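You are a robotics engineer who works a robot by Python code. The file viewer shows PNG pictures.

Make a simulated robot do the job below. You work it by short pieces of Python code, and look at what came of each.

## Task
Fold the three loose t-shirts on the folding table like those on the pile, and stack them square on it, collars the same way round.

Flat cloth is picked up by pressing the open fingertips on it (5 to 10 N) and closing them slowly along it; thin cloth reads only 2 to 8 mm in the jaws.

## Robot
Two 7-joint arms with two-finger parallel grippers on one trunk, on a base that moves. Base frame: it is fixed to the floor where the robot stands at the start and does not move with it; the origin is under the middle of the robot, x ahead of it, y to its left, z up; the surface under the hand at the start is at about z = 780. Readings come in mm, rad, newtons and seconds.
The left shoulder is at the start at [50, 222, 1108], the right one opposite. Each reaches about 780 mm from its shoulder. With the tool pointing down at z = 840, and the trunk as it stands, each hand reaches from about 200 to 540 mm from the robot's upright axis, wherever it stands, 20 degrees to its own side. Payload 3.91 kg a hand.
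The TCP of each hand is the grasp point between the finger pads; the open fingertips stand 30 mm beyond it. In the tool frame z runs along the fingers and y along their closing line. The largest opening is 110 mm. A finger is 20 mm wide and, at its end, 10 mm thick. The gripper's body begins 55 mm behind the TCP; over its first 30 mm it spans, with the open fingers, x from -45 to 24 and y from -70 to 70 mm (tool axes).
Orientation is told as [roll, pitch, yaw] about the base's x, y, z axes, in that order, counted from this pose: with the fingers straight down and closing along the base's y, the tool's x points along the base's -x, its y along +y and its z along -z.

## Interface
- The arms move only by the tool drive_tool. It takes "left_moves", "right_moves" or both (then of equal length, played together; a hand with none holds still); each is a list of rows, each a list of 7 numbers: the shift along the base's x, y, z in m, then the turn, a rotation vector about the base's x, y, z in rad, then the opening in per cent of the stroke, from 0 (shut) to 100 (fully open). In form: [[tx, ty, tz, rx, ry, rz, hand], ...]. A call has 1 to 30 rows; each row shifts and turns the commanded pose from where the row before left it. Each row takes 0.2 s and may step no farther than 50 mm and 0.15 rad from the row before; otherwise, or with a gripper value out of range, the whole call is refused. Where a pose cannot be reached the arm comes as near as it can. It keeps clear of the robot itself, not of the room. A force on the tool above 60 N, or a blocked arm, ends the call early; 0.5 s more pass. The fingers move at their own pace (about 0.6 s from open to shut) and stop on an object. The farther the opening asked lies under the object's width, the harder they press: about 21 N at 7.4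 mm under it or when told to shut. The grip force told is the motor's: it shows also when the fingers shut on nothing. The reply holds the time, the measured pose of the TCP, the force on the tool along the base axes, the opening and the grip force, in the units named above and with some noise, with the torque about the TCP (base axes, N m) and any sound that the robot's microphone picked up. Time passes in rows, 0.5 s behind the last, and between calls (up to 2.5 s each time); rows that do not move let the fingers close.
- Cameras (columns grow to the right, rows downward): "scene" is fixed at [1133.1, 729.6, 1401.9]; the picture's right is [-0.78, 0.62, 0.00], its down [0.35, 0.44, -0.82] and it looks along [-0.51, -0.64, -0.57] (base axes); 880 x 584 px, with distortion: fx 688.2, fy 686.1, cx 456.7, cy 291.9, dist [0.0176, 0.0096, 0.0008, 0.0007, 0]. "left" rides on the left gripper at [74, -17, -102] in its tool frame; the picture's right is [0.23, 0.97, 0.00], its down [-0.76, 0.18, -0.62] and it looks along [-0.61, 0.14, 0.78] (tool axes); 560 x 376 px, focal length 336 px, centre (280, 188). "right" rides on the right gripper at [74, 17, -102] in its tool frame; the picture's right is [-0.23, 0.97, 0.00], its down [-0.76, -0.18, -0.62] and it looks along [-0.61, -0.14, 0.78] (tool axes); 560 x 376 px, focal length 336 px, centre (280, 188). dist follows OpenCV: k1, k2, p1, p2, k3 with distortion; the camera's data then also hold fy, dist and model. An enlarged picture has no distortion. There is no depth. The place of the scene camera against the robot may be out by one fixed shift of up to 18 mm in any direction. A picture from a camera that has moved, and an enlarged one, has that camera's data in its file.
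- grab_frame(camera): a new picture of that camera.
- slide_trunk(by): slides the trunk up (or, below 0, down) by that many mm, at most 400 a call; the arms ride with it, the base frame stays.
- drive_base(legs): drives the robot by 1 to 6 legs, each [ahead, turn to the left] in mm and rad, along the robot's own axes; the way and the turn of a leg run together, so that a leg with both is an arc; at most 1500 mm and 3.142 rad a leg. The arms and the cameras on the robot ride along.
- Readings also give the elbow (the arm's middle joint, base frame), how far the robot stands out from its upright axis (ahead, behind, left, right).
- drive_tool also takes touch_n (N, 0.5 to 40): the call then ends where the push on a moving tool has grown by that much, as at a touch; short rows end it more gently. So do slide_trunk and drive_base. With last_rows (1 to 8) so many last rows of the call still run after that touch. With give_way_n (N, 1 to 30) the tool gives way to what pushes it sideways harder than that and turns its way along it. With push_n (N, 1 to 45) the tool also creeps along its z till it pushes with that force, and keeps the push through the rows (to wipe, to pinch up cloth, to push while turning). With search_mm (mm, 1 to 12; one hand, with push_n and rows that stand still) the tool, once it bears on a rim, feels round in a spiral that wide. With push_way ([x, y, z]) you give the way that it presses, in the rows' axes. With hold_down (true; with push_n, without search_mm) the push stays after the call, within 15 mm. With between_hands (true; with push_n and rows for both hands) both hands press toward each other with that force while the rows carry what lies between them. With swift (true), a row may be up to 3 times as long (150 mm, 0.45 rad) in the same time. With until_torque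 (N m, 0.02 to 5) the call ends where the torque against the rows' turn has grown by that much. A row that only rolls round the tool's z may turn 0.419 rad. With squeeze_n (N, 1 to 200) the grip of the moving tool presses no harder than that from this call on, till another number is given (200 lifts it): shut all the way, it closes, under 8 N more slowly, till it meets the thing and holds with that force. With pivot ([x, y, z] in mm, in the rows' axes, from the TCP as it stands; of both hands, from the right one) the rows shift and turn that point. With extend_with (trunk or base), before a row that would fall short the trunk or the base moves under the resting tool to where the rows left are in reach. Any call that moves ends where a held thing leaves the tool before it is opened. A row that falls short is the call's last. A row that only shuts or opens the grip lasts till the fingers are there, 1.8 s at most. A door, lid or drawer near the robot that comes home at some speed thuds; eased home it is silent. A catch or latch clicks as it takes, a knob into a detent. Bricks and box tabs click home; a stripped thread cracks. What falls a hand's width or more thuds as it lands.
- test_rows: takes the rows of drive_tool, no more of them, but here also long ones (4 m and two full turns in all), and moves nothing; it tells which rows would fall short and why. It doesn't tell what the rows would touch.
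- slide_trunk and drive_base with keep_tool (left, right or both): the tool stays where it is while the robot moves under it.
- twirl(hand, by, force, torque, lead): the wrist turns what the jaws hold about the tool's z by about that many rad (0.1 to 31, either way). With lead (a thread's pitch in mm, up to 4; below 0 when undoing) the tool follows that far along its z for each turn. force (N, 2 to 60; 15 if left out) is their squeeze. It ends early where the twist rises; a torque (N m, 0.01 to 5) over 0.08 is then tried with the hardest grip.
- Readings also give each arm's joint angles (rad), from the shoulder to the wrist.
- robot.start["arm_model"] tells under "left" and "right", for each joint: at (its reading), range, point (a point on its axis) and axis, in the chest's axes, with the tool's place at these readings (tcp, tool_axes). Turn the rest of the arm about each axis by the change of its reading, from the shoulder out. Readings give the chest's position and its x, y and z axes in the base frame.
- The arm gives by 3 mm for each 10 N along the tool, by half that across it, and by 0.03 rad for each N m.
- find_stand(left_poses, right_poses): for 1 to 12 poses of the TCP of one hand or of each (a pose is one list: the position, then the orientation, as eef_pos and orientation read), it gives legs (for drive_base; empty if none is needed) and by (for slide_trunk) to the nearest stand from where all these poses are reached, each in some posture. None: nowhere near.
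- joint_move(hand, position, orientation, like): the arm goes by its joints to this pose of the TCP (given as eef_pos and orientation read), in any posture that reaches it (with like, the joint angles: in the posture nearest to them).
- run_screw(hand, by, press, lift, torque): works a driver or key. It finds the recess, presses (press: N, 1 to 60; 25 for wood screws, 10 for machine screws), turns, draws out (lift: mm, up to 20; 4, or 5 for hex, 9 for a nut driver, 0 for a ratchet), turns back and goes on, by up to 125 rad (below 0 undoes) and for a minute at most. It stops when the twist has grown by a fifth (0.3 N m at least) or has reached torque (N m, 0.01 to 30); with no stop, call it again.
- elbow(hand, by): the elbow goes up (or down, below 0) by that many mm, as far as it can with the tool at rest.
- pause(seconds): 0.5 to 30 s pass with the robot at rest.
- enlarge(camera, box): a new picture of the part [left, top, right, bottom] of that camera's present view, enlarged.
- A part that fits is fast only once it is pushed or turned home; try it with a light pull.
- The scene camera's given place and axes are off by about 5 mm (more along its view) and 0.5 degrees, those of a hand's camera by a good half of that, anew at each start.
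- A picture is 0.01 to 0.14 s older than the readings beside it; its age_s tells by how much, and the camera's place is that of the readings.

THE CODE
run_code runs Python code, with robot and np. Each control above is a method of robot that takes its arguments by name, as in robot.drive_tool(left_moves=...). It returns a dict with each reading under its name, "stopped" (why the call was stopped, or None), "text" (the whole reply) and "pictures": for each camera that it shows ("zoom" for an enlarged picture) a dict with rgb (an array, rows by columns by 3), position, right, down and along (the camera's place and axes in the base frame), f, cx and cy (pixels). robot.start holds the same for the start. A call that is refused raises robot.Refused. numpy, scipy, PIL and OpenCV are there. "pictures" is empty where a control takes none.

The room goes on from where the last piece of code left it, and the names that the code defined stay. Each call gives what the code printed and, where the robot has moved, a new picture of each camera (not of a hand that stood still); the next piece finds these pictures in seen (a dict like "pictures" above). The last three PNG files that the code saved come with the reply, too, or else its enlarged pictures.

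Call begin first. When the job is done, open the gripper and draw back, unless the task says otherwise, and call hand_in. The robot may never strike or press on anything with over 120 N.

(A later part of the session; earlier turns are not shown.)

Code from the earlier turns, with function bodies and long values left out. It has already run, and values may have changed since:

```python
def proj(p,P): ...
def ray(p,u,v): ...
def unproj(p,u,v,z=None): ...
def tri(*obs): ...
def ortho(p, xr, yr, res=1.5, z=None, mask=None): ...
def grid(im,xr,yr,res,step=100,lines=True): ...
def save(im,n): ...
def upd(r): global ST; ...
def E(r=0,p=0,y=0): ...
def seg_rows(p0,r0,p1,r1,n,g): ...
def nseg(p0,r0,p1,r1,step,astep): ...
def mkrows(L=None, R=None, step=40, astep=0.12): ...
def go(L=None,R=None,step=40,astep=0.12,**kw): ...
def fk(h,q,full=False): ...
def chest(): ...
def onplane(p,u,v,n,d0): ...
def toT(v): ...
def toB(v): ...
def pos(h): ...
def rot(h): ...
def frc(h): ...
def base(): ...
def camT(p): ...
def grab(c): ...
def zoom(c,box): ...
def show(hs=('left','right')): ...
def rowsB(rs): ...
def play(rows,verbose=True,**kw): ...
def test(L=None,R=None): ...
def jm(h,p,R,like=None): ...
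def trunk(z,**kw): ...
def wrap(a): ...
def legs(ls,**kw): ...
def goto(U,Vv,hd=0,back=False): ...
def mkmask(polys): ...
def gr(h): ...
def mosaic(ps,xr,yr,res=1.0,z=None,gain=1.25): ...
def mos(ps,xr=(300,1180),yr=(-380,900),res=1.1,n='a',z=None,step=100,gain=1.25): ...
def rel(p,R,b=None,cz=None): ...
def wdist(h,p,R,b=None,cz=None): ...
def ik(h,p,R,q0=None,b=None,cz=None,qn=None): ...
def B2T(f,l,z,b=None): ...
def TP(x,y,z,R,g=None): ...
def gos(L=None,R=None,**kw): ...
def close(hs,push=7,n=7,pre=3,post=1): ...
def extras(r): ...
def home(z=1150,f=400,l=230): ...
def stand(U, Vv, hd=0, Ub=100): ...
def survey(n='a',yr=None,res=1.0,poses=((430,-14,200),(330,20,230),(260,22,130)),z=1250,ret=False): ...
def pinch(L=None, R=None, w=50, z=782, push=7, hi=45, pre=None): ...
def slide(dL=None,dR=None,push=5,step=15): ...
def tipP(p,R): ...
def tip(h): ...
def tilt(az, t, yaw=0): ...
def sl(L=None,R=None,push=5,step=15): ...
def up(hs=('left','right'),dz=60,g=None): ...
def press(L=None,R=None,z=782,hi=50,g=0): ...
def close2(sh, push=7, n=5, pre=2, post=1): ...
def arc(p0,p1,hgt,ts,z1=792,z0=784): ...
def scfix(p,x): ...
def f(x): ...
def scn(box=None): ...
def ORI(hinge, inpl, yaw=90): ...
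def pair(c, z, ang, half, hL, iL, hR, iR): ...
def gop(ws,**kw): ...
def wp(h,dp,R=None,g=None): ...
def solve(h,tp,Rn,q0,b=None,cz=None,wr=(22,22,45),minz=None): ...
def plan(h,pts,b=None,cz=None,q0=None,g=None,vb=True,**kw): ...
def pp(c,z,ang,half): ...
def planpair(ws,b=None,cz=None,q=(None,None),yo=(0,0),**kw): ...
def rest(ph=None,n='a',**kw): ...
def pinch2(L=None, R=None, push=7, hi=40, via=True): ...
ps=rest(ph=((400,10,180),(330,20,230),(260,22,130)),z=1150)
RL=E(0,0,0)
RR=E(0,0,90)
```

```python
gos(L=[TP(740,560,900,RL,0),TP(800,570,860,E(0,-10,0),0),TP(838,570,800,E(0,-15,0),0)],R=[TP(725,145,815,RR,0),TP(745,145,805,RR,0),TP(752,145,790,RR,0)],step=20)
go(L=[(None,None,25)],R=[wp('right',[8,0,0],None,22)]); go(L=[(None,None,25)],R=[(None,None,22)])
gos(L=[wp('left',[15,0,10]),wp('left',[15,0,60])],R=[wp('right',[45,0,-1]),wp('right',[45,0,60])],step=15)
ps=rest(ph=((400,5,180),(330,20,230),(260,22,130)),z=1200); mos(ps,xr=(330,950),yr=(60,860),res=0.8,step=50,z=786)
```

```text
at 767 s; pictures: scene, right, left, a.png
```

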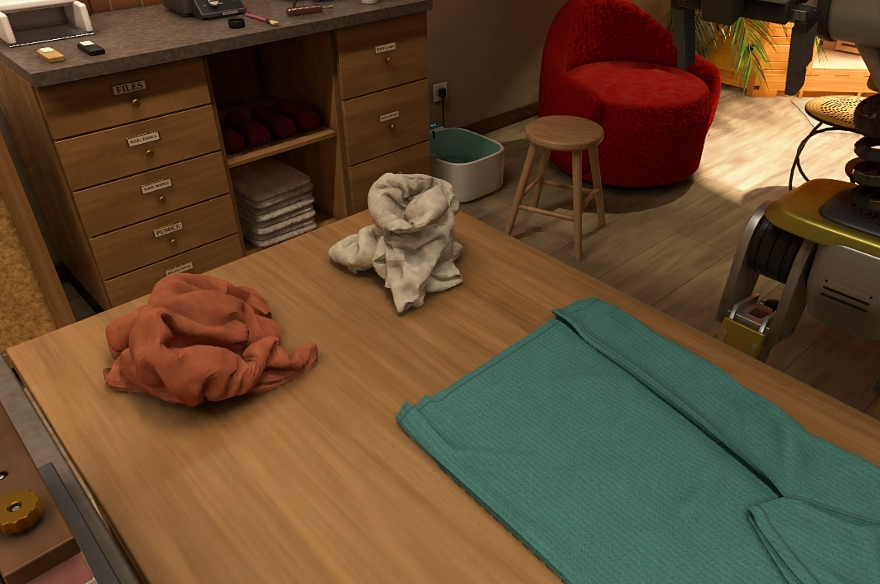

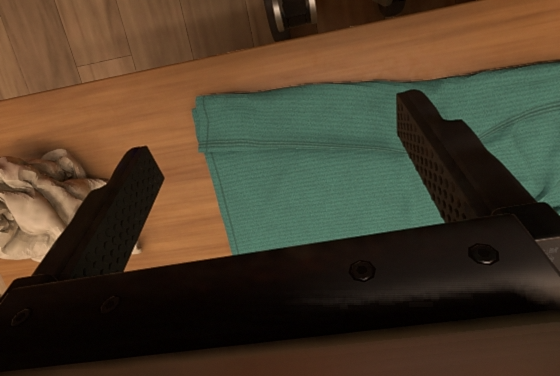

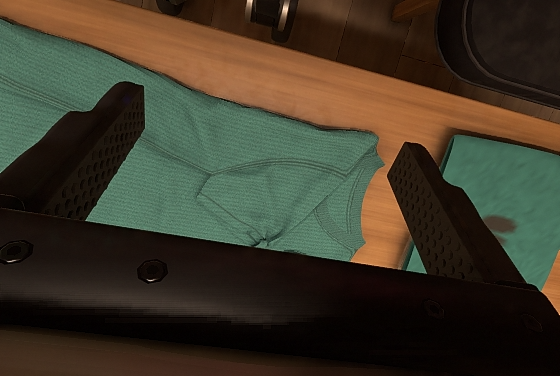

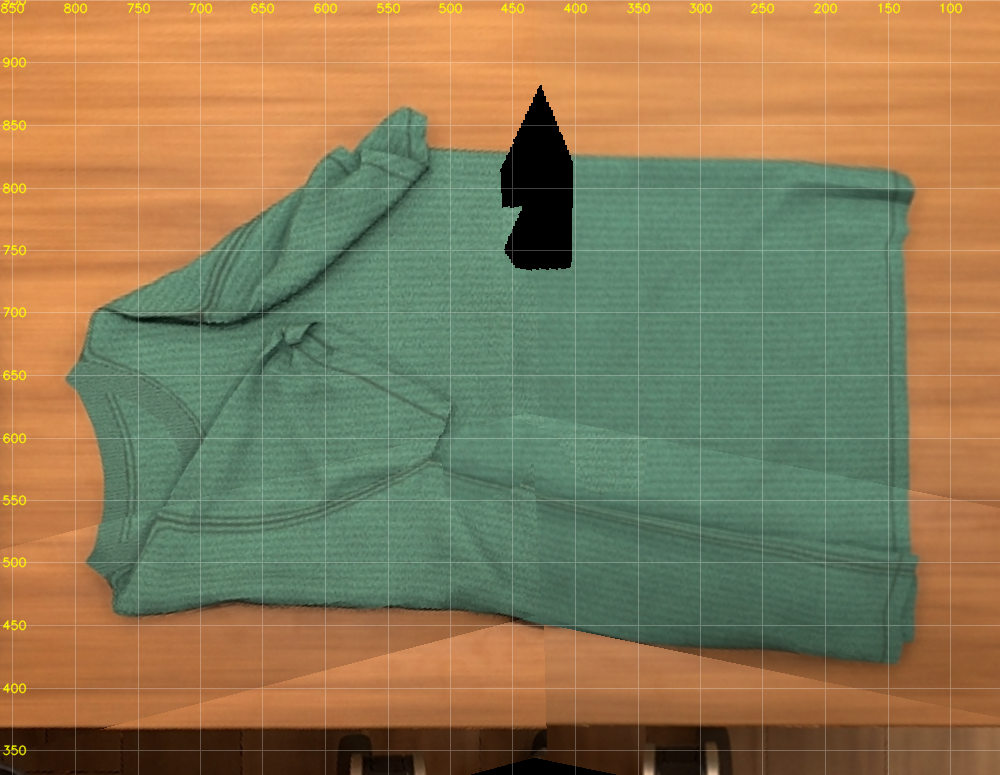

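```python
home(1100); trunk(1170)
pinch2(R=(485,152,RR,44,(-1,0),786))
gos(R=[TP(480,154,812,RR,0),TP(520,156,805,RR,0),TP(535,157,793,RR,0)],step=15)
go(R=[wp('right',[8,0,1],None,22)]); go(R=[(None,None,22)])
gos(R=[wp('right',[50,0,-3]),wp('right',[50,0,60])],step=15)
Rb=E(0,0,-60)
gos(L=[TP(640,630,900,Rb,15),TP(640,630,791,Rb,15)]); gos(L=[TP(705,625,790,Rb,15),TP(705,625,850,Rb,15)],step=15)
ps=rest(ph=((400,5,180),(330,20,230),(260,22,130)),z=1200); mos(ps,xr=(330,950),yr=(60,860),res=0.8,step=50,z=786)
```

```text
right tip [465.3 153.7 784. ] w 5.7 gf 12.6 F [2.6 0.7 5.3]
at 795 s; pictures: scene, a.png
```

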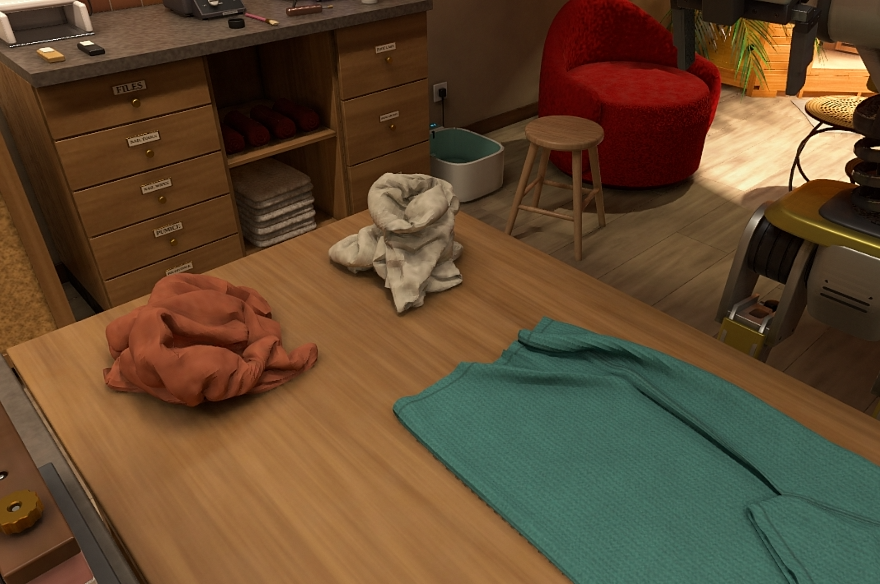

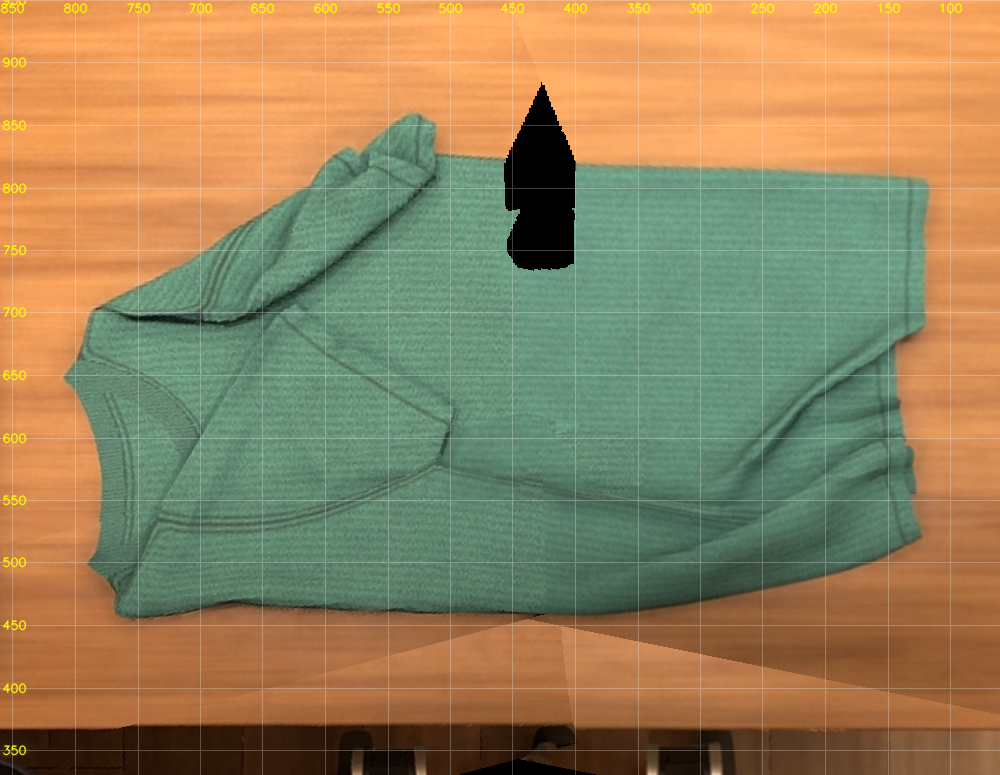

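```python
home(); stand(170,130); trunk(1090)
press(L=(780,140,E(0,-20,0),783),R=(535,150,E(0,0,0),787))
sl(L=[(780,140),(786,142)],R=[(535,150),(432,140)],push=4,step=15)
rest(False); home(); stand(203,350); ps=survey(poses=((400,5,200),(330,20,250),(260,22,130)),z=1200); mos(ps,xr=(330,950),yr=(60,860),res=0.8,step=50,z=786)
```

```text
base [169.6 124.9  -1.7]
  left tip [785.2 139.5 782.3] F [-0.7 -0.5  3.9]
  right tip [433.3 141.2 783.3] F [2.4 0.1 4.7]
base [199.7 344.   -0.9]
at 838 s; pictures: scene, right, left, a.png
```

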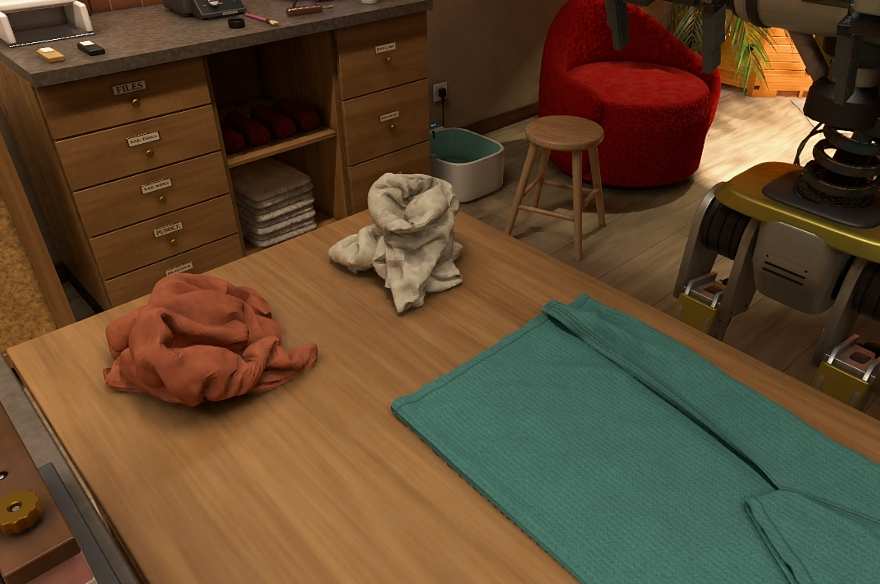

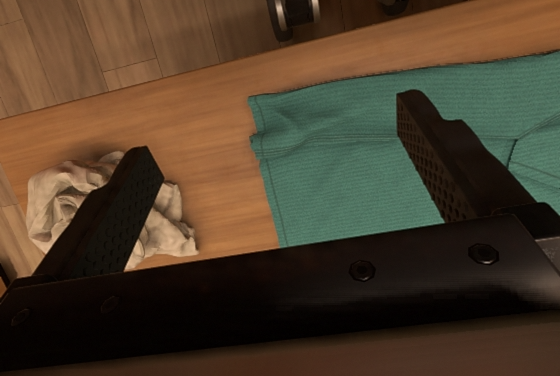

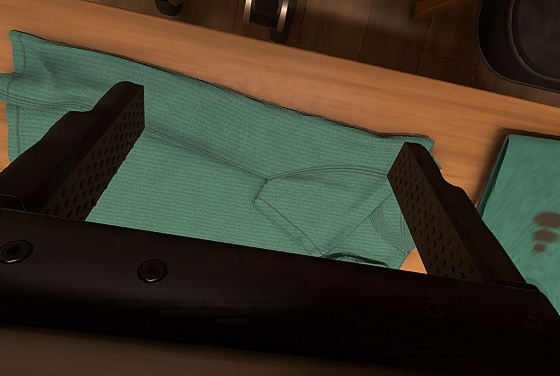

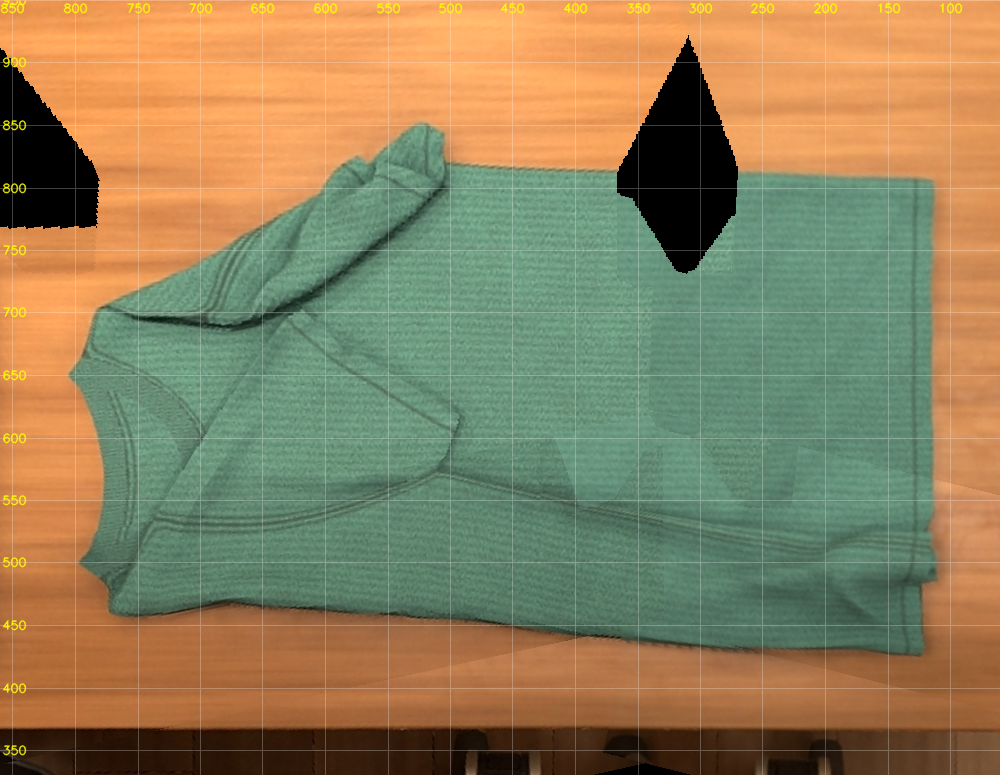

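```python
home(1080); trunk(1050)
RL=E(0,0,33); RR=E(0,0,90)
pinch2(L=(797,520,RL,46,(-0.55,0.83),789),R=(787,136,RR,46,(-1,0),783),push=6)
gos(L=[TP(760,570,860,RL,0),TP(700,600,940,E(0,0,10),0)],R=[TP(745,137,815,RR,0),TP(705,140,842,RR,0)],step=20); show()
save(scn([560,330,880,584])['rgb'],'a')
```

```text
left tip [786.5 537.3 786.1] w 5.0 gf 20.8 F [ 1.1 -1.6  4.2]
  right tip [765.2 134.6 782.2] w 3.9 gf 21.5 F [1.8 0.4 6.5]
left pos [700.2 600.2 967.2] ori [ 0.6  0.1 10.3] F [ 0.9 -1.1  0. ] w 4.9 gf 20.6 elb [ 470.  767. 1123.] q [ 1.91  0.8  -1.73  1.49  1.79 -1.69  0.87]
right pos [704.8 140.  867.1] ori [ 0.2  0.3 90.2] F [0.1 0.5 0.1] w 3.9 gf 20.8 elb [ 489.  -52. 1080.] q [ 1.7   0.68 -1.74  1.5   1.68 -1.49 -0.78]
t 853.1 base [200.2 344.   -0.9] chestz 1051.1 stopped None 03:18
at 853 s; pictures: scene, right, left, a.png
```

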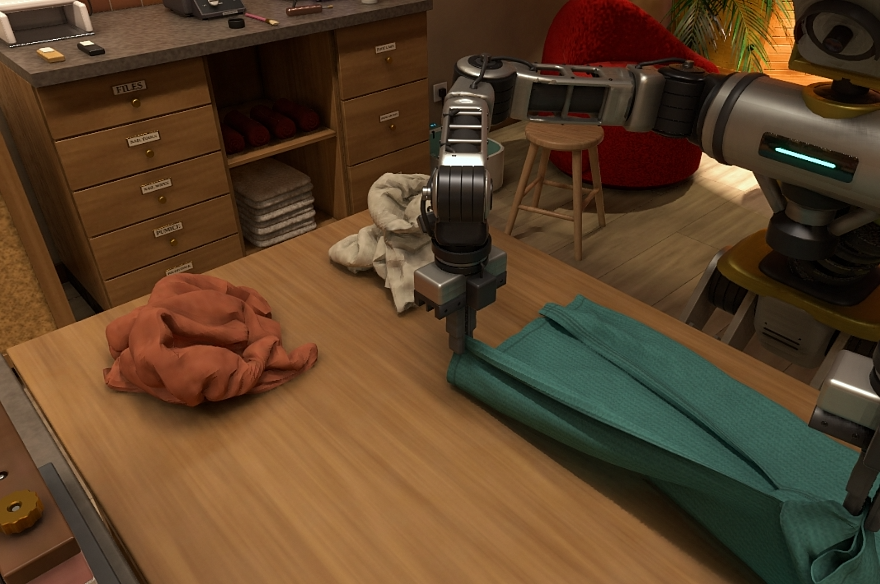

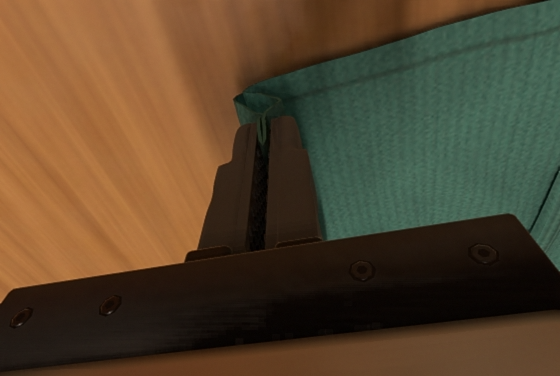

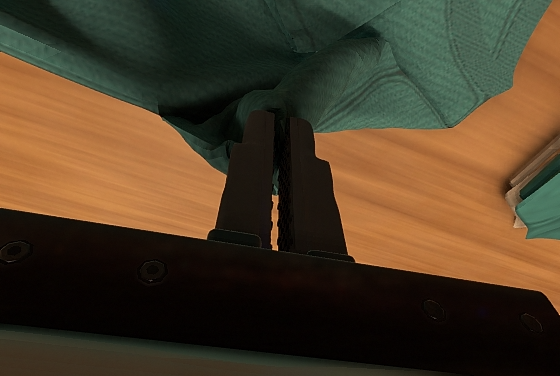

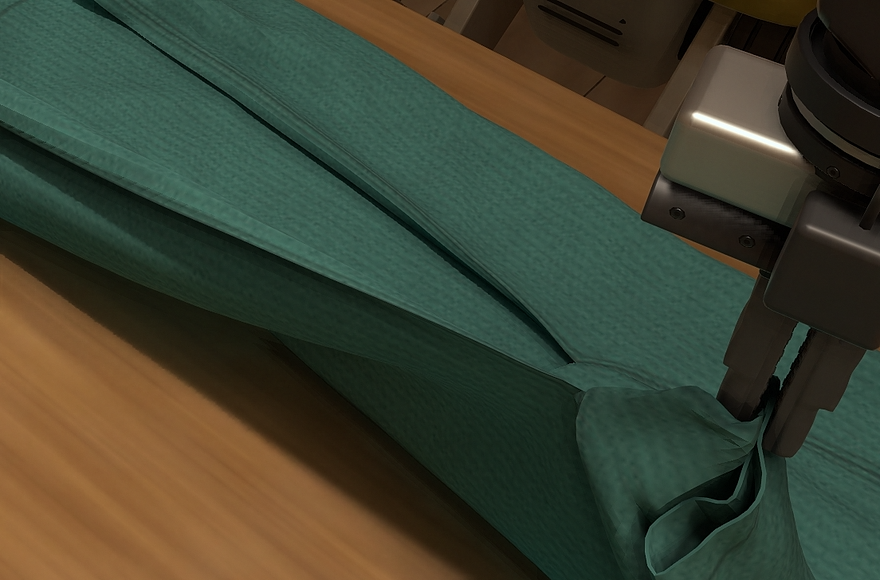

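```python
gos(L=[TP(630,585,880,E(0,0,0),0),TP(590,575,825,E(0,0,-10),0),TP(572,572,800,E(0,0,-10),0)],R=[TP(670,138,828,RR,0),TP(645,137,805,RR,0),TP(634,137,793,RR,0)],step=20)
go(L=[(None,None,30)],R=[wp('right',[-8,0,1],None,22)]); go(L=[(None,None,30)],R=[(None,None,22)])
gos(L=[wp('left',[-30,0,10]),wp('left',[-30,0,70])],R=[wp('right',[-55,0,-2]),wp('right',[-55,0,60])],step=15)
ps=rest(ph=((400,5,200),(330,20,250),(260,22,130)),z=1200); mos(ps,xr=(330,850),yr=(60,860),res=0.8,step=50,z=788)
```

```text
at 869 s; pictures: scene, right, left, a.png
```

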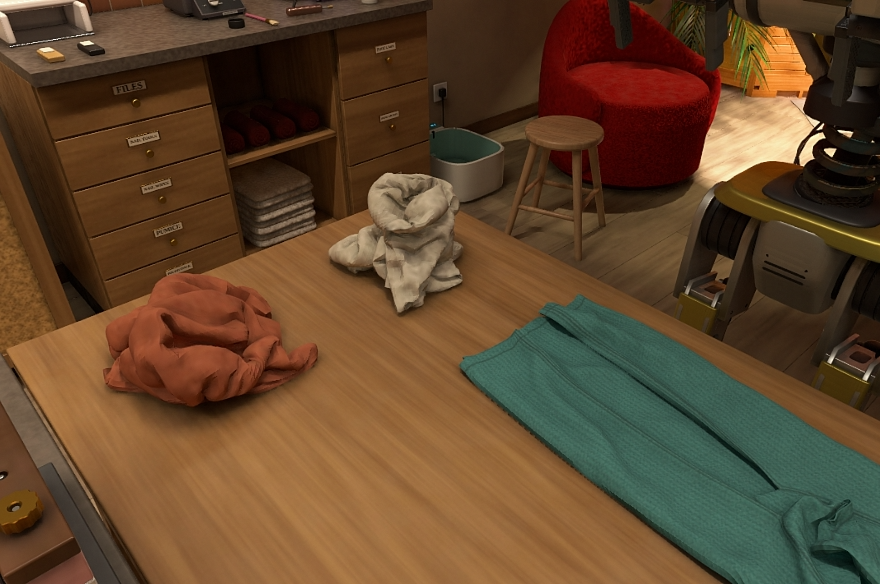

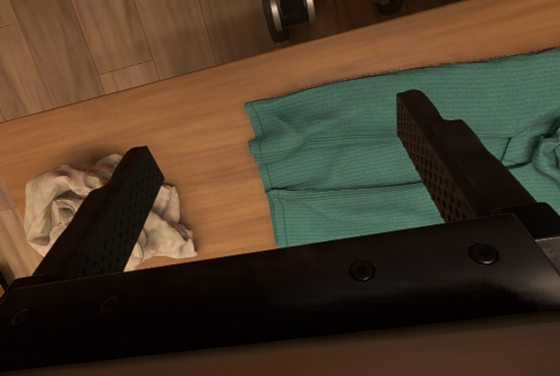

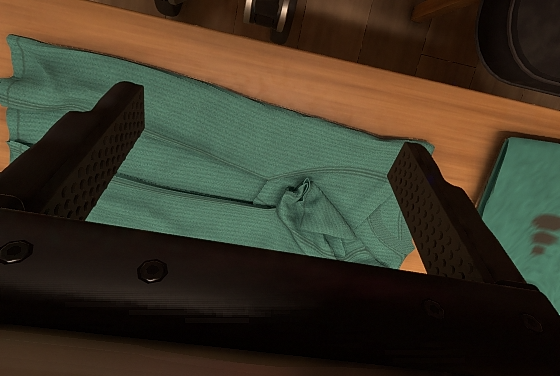

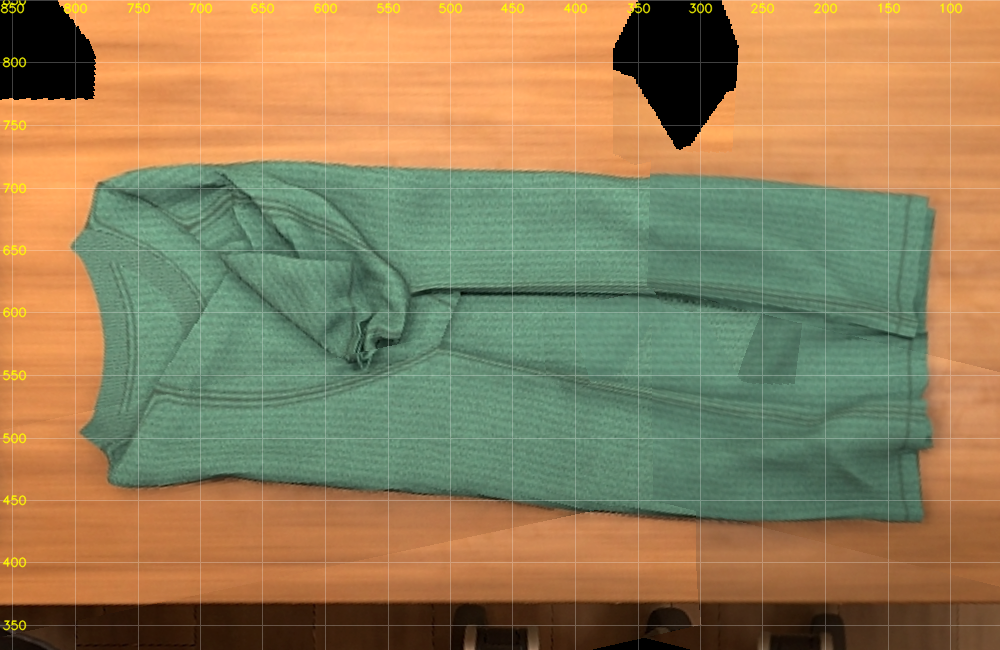

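```python
go(L=[([540,600,1000],E(0,0,0))]); a=gr('left'); save(zoom('left',[130,10,430,220])['rgb'],'a'); save(scn([740,450,880,584])['rgb'],'b')
mos([a],xr=(500,760),yr=(480,800),res=0.4,step=50,z=795,n='c')
```

```text
at 871 s; pictures: scene, left, a.png, b.png, c.png
```

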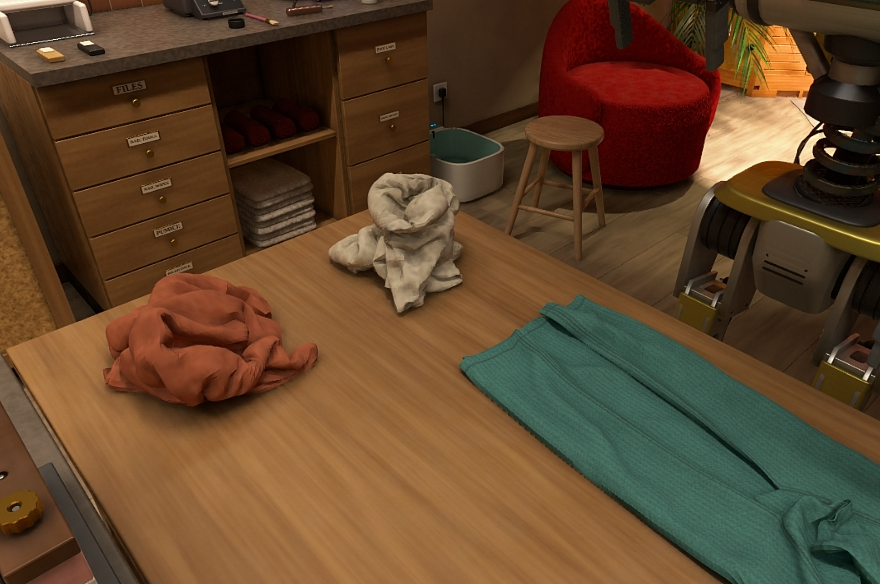

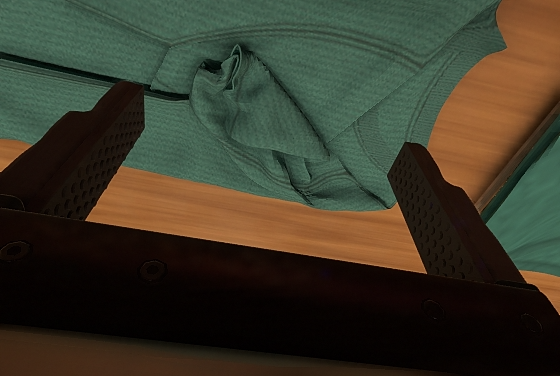

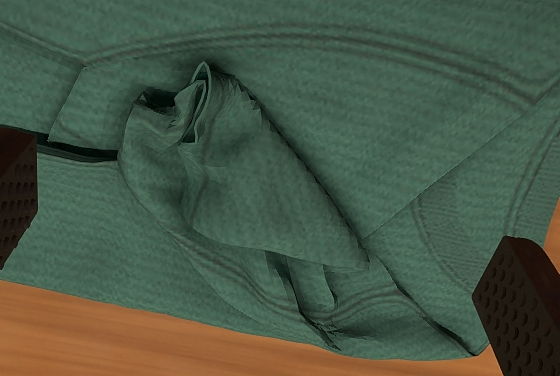

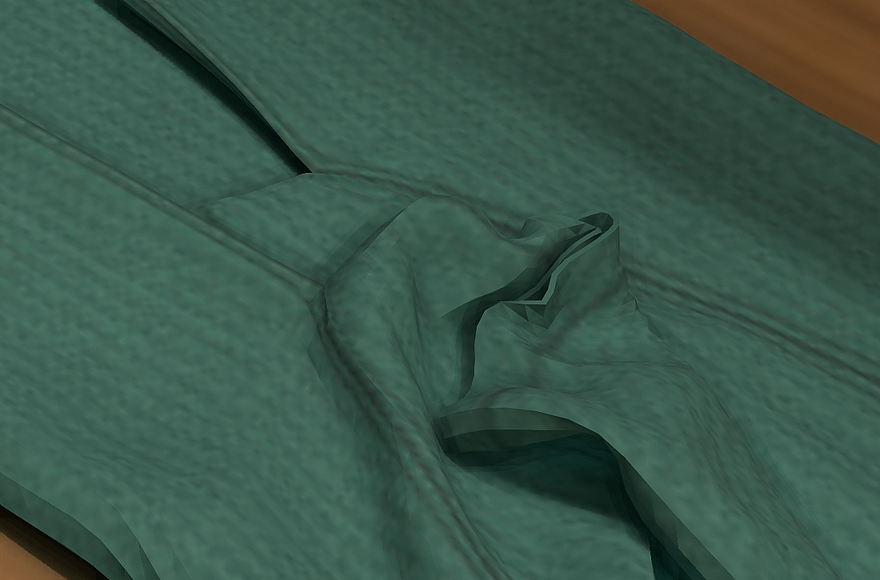

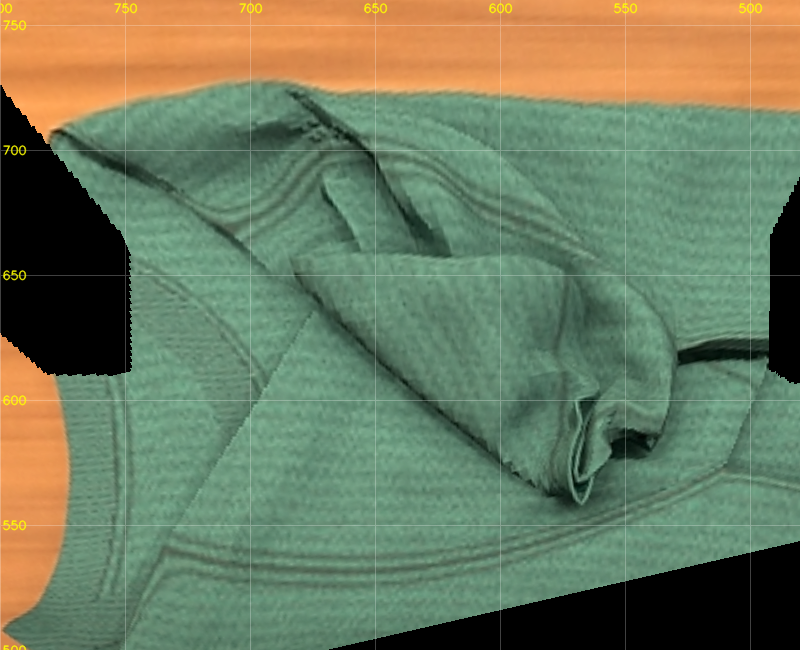

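```python
Rb=E(0,0,-20)
gos(L=[TP(690,590,860,Rb,22),TP(690,590,793,Rb,22)],step=30); gos(L=[TP(600,615,794,Rb,22),TP(490,650,793,Rb,22)],step=15); show(['left'])
gos(L=[TP(500,650,840,Rb,22),([540,600,1000],E(0,0,0),100)]); a=gr('left'); mos([a],xr=(430,760),yr=(460,820),res=0.5,step=50,z=795,n='c')
```

```text
left pos [490.1 648.1 822.6] ori [ -0.1  -0.1 -19.9] F [ 0.5 -1.6 -0.5] w 23.9 gf 0.0 elb [ 373.  839. 1200.] q [ 1.29  1.21 -2.14  2.06  1.   -0.92  0.75]
t 877.0 base [200.2 344.   -0.9] chestz 1239.5 stopped None 03:21
at 879 s; pictures: scene, c.png
```

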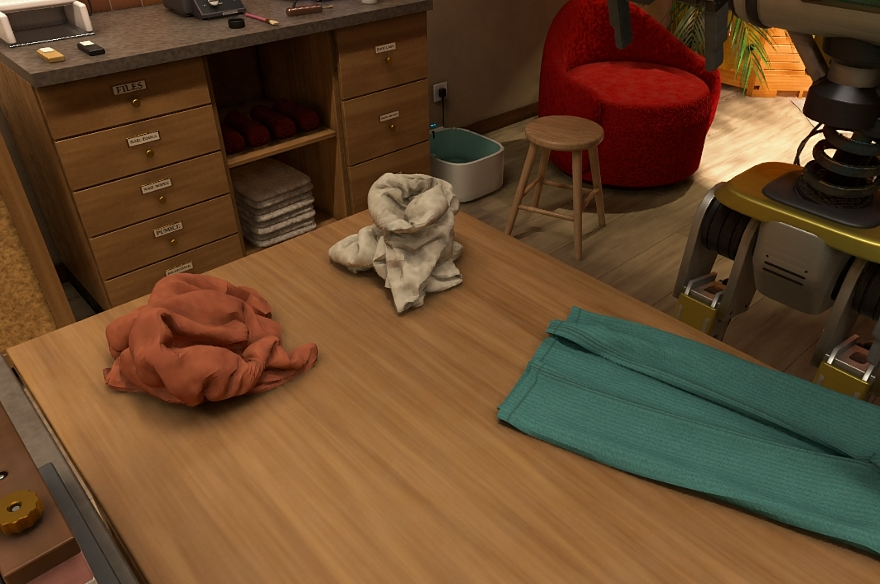

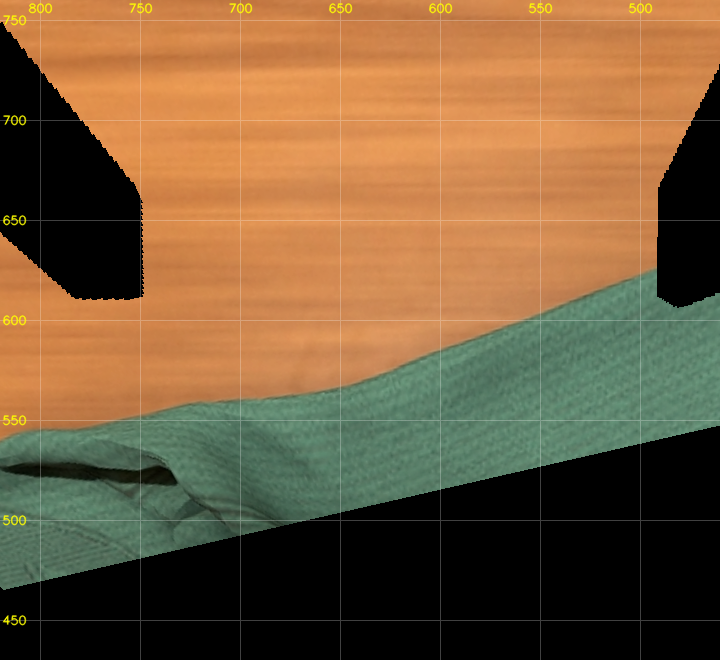

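```python
ps=survey(poses=((380,15,250),(260,25,250),(260,22,130)),z=1200); mos(ps,xr=(200,850),yr=(60,960),res=0.85,step=50,z=788)
```

```text
at 883 s; pictures: scene, right, left, a.png
```

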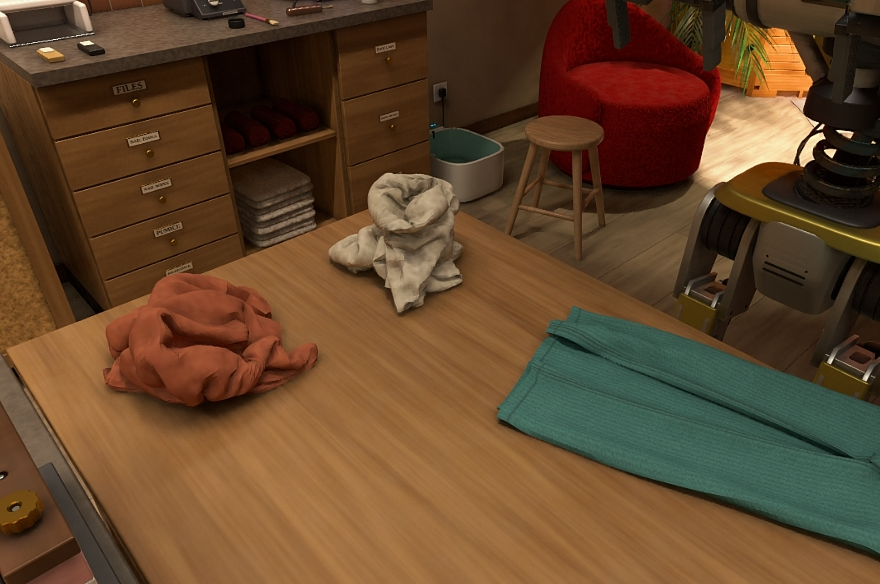

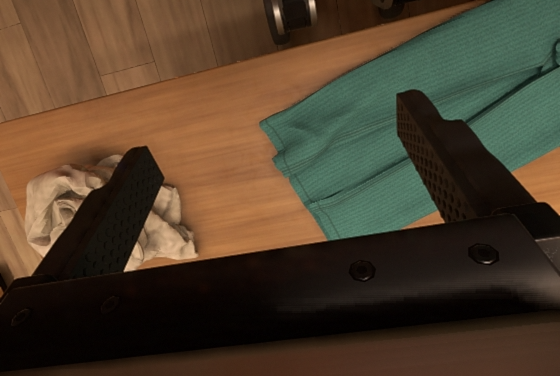

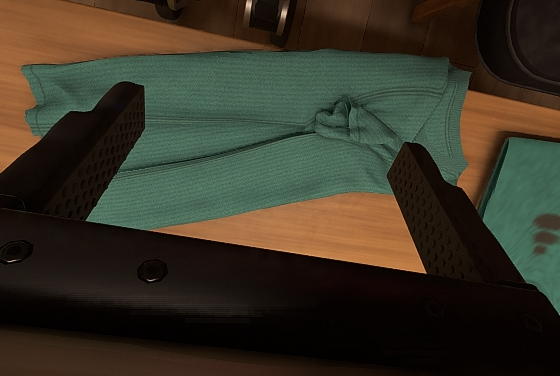

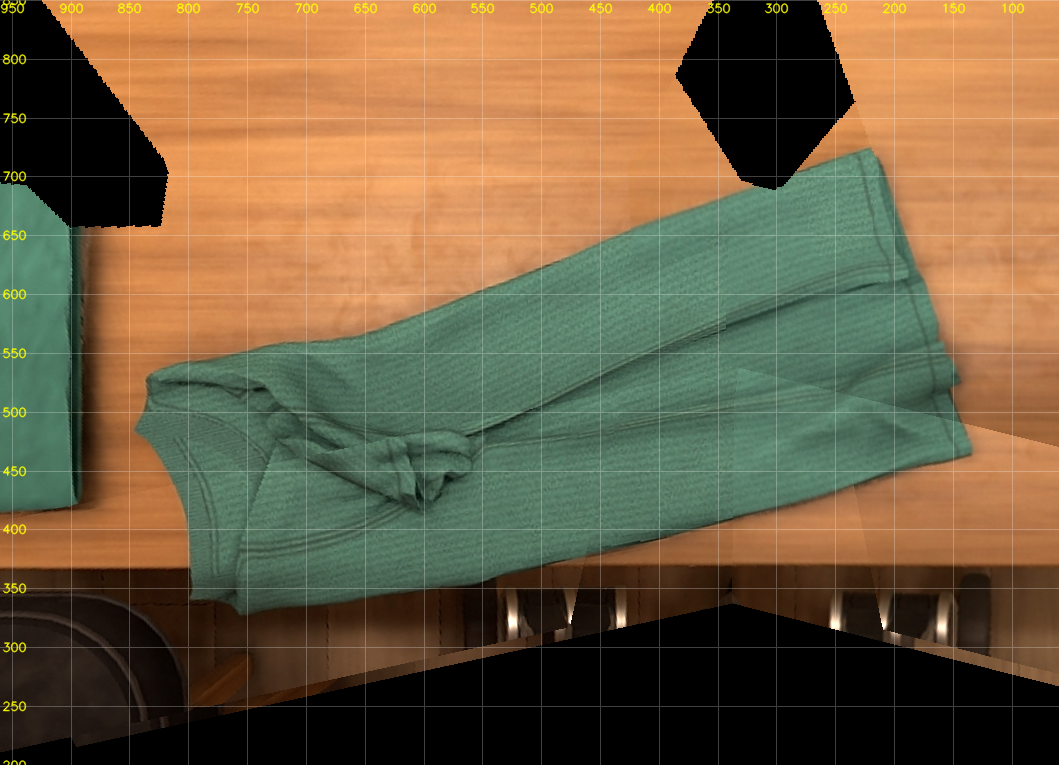

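```python
home(); stand(165,440); trunk(1180)
press(L=(470,785,E(0,0,0),783),R=(500,185,E(0,0,0),786))
sl(L=[(470,785),(535,760)],R=[(500,185),(425,160)],push=4,step=15)
ps=rest(ph=((400,10,200),(330,20,250),(260,22,130)),z=1170); mos(ps,xr=(300,850),yr=(60,880),res=0.8,step=50,z=788)
```

```text
base [161.5 440.3   0.6]
  left tip [534.7 760.  783. ] F [-1.2  1.1  6.3]
  right tip [425.2 159.7 781.7] F [2.1 1.1 4.4]
at 911 s; pictures: scene, right, left, a.png
```

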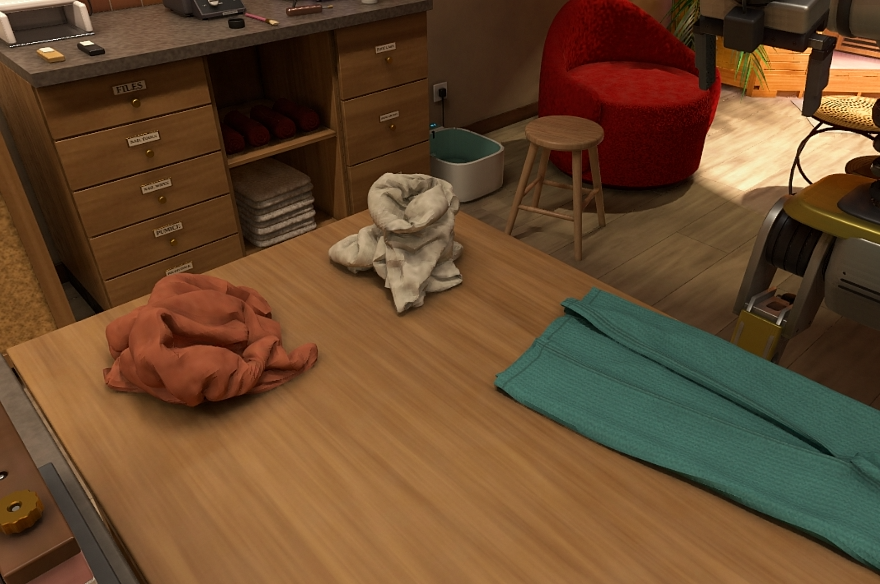

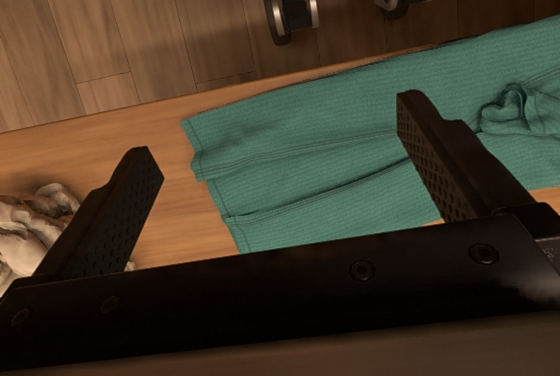

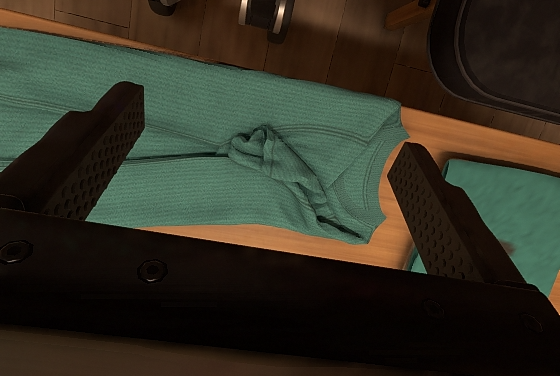

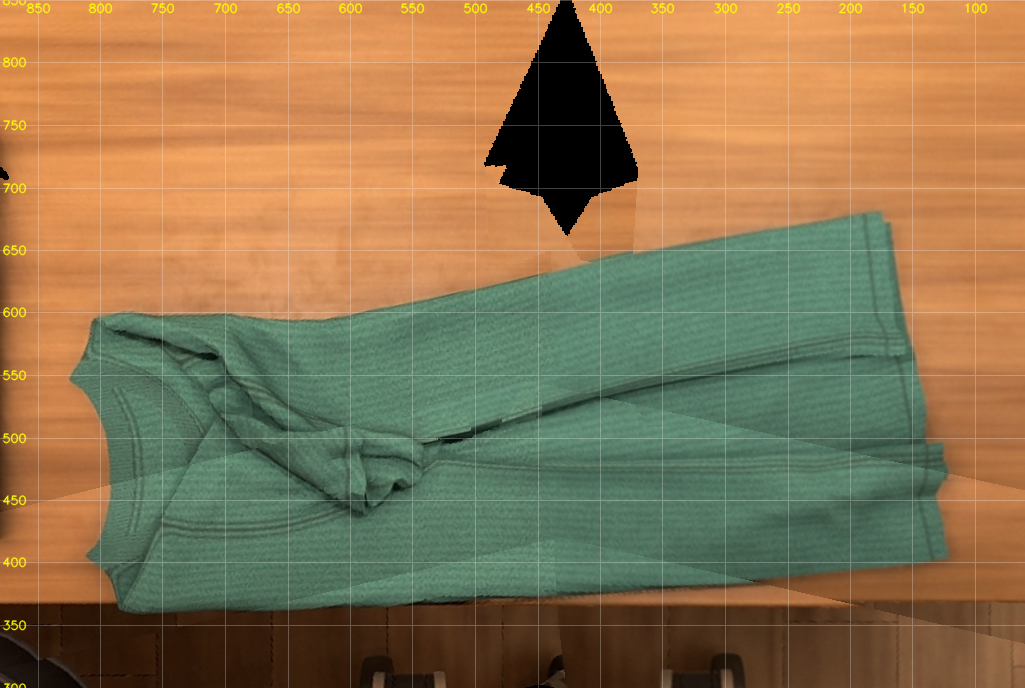

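```python
home(1120); trunk(1170)
Rb=E(0,0,-30)
gos(L=[TP(476,598,860,Rb,55),TP(476,598,795,Rb,55)],step=25); a=gr('left')
go(L=[(None,None,25)]); go(L=[(None,None,0)]); go(L=[(None,None,0)]); show(['left'])
gos(L=[TP(530,610,880,Rb,0),TP(620,630,950,Rb,0)],step=20); show(['left'])
save(a['rgb'],'a'); save(scn([660,330,880,584])['rgb'],'b')
```

```text
left pos [475.7 599.3 823.6] ori [ -0.3  -0.1 -30. ] F [0.9 0.3 1.3] w 6.8 gf 16.1 elb [ 437.  860. 1132.] q [ 1.46  0.77 -2.04  2.17  1.17 -1.17  0.96]
t 919.4 base [161.9 440.3   0.6] chestz 1167.6 stopped None 03:24
left pos [622.4 627.2 980.7] ori [  0.    0.1 -30. ] F [ 0.5 -0.4 -0.6] w 6.8 gf 15.9 elb [ 443.  852. 1212.] q [ 1.76  0.74 -1.82  1.74  1.69 -1.42  0.44]
t 922.3 base [161.9 440.3   0.6] chestz 1172.2 stopped None 03:24
at 923 s; pictures: scene, right, left, a.png, b.png
```

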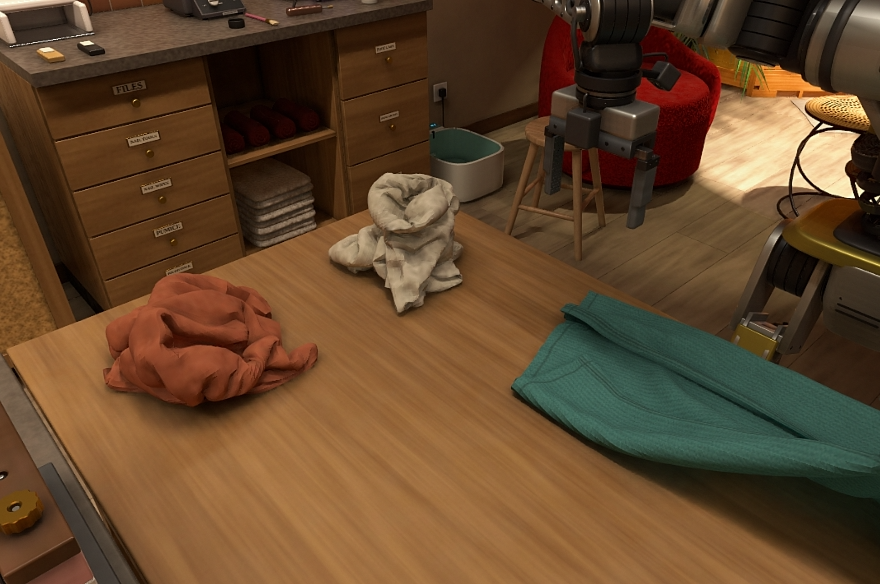

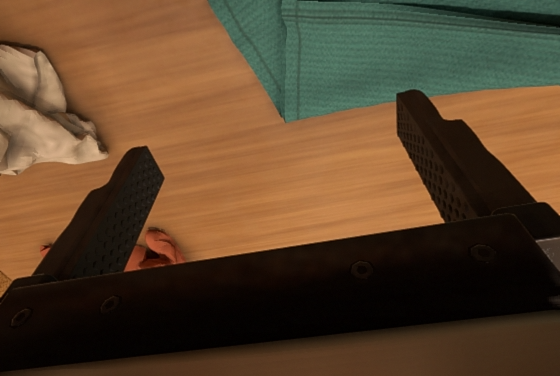

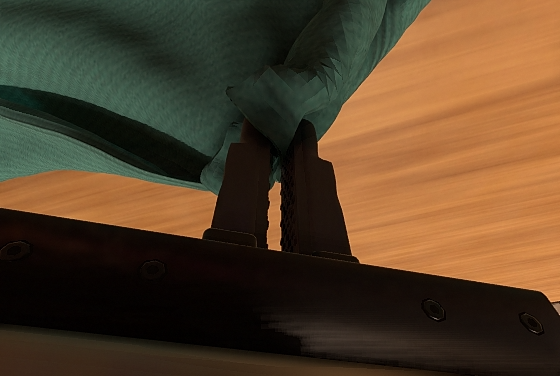

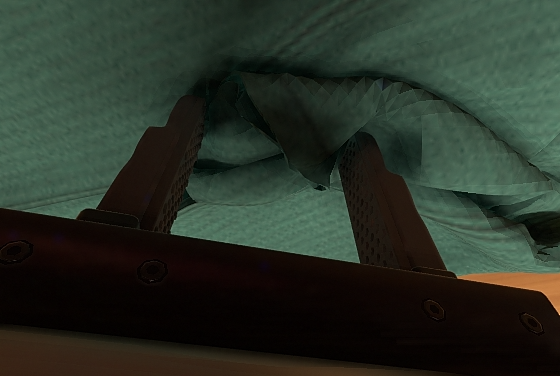

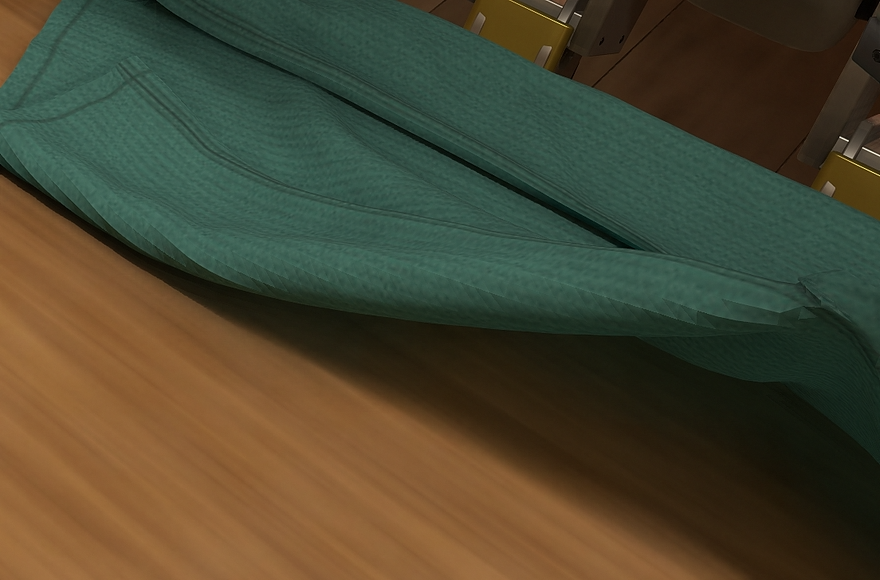

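```python
legs([[40,0]],keep_tool='left'); trunk(1080,keep_tool='left')
gos(L=[TP(710,635,900,Rb,0),TP(775,640,830,Rb,0),TP(795,642,795,Rb,0)],step=20)
go(L=[(None,None,50)]); go(L=[(None,None,50)]); gos(L=[wp('left',[10,0,70])],step=20)
ps=rest(ph=((400,5,200),(330,20,250),(260,22,130)),z=1170); mos(ps,xr=(330,900),yr=(60,880),res=0.8,step=50,z=788)
```

```text
at 939 s; pictures: scene, right, left, a.png
```

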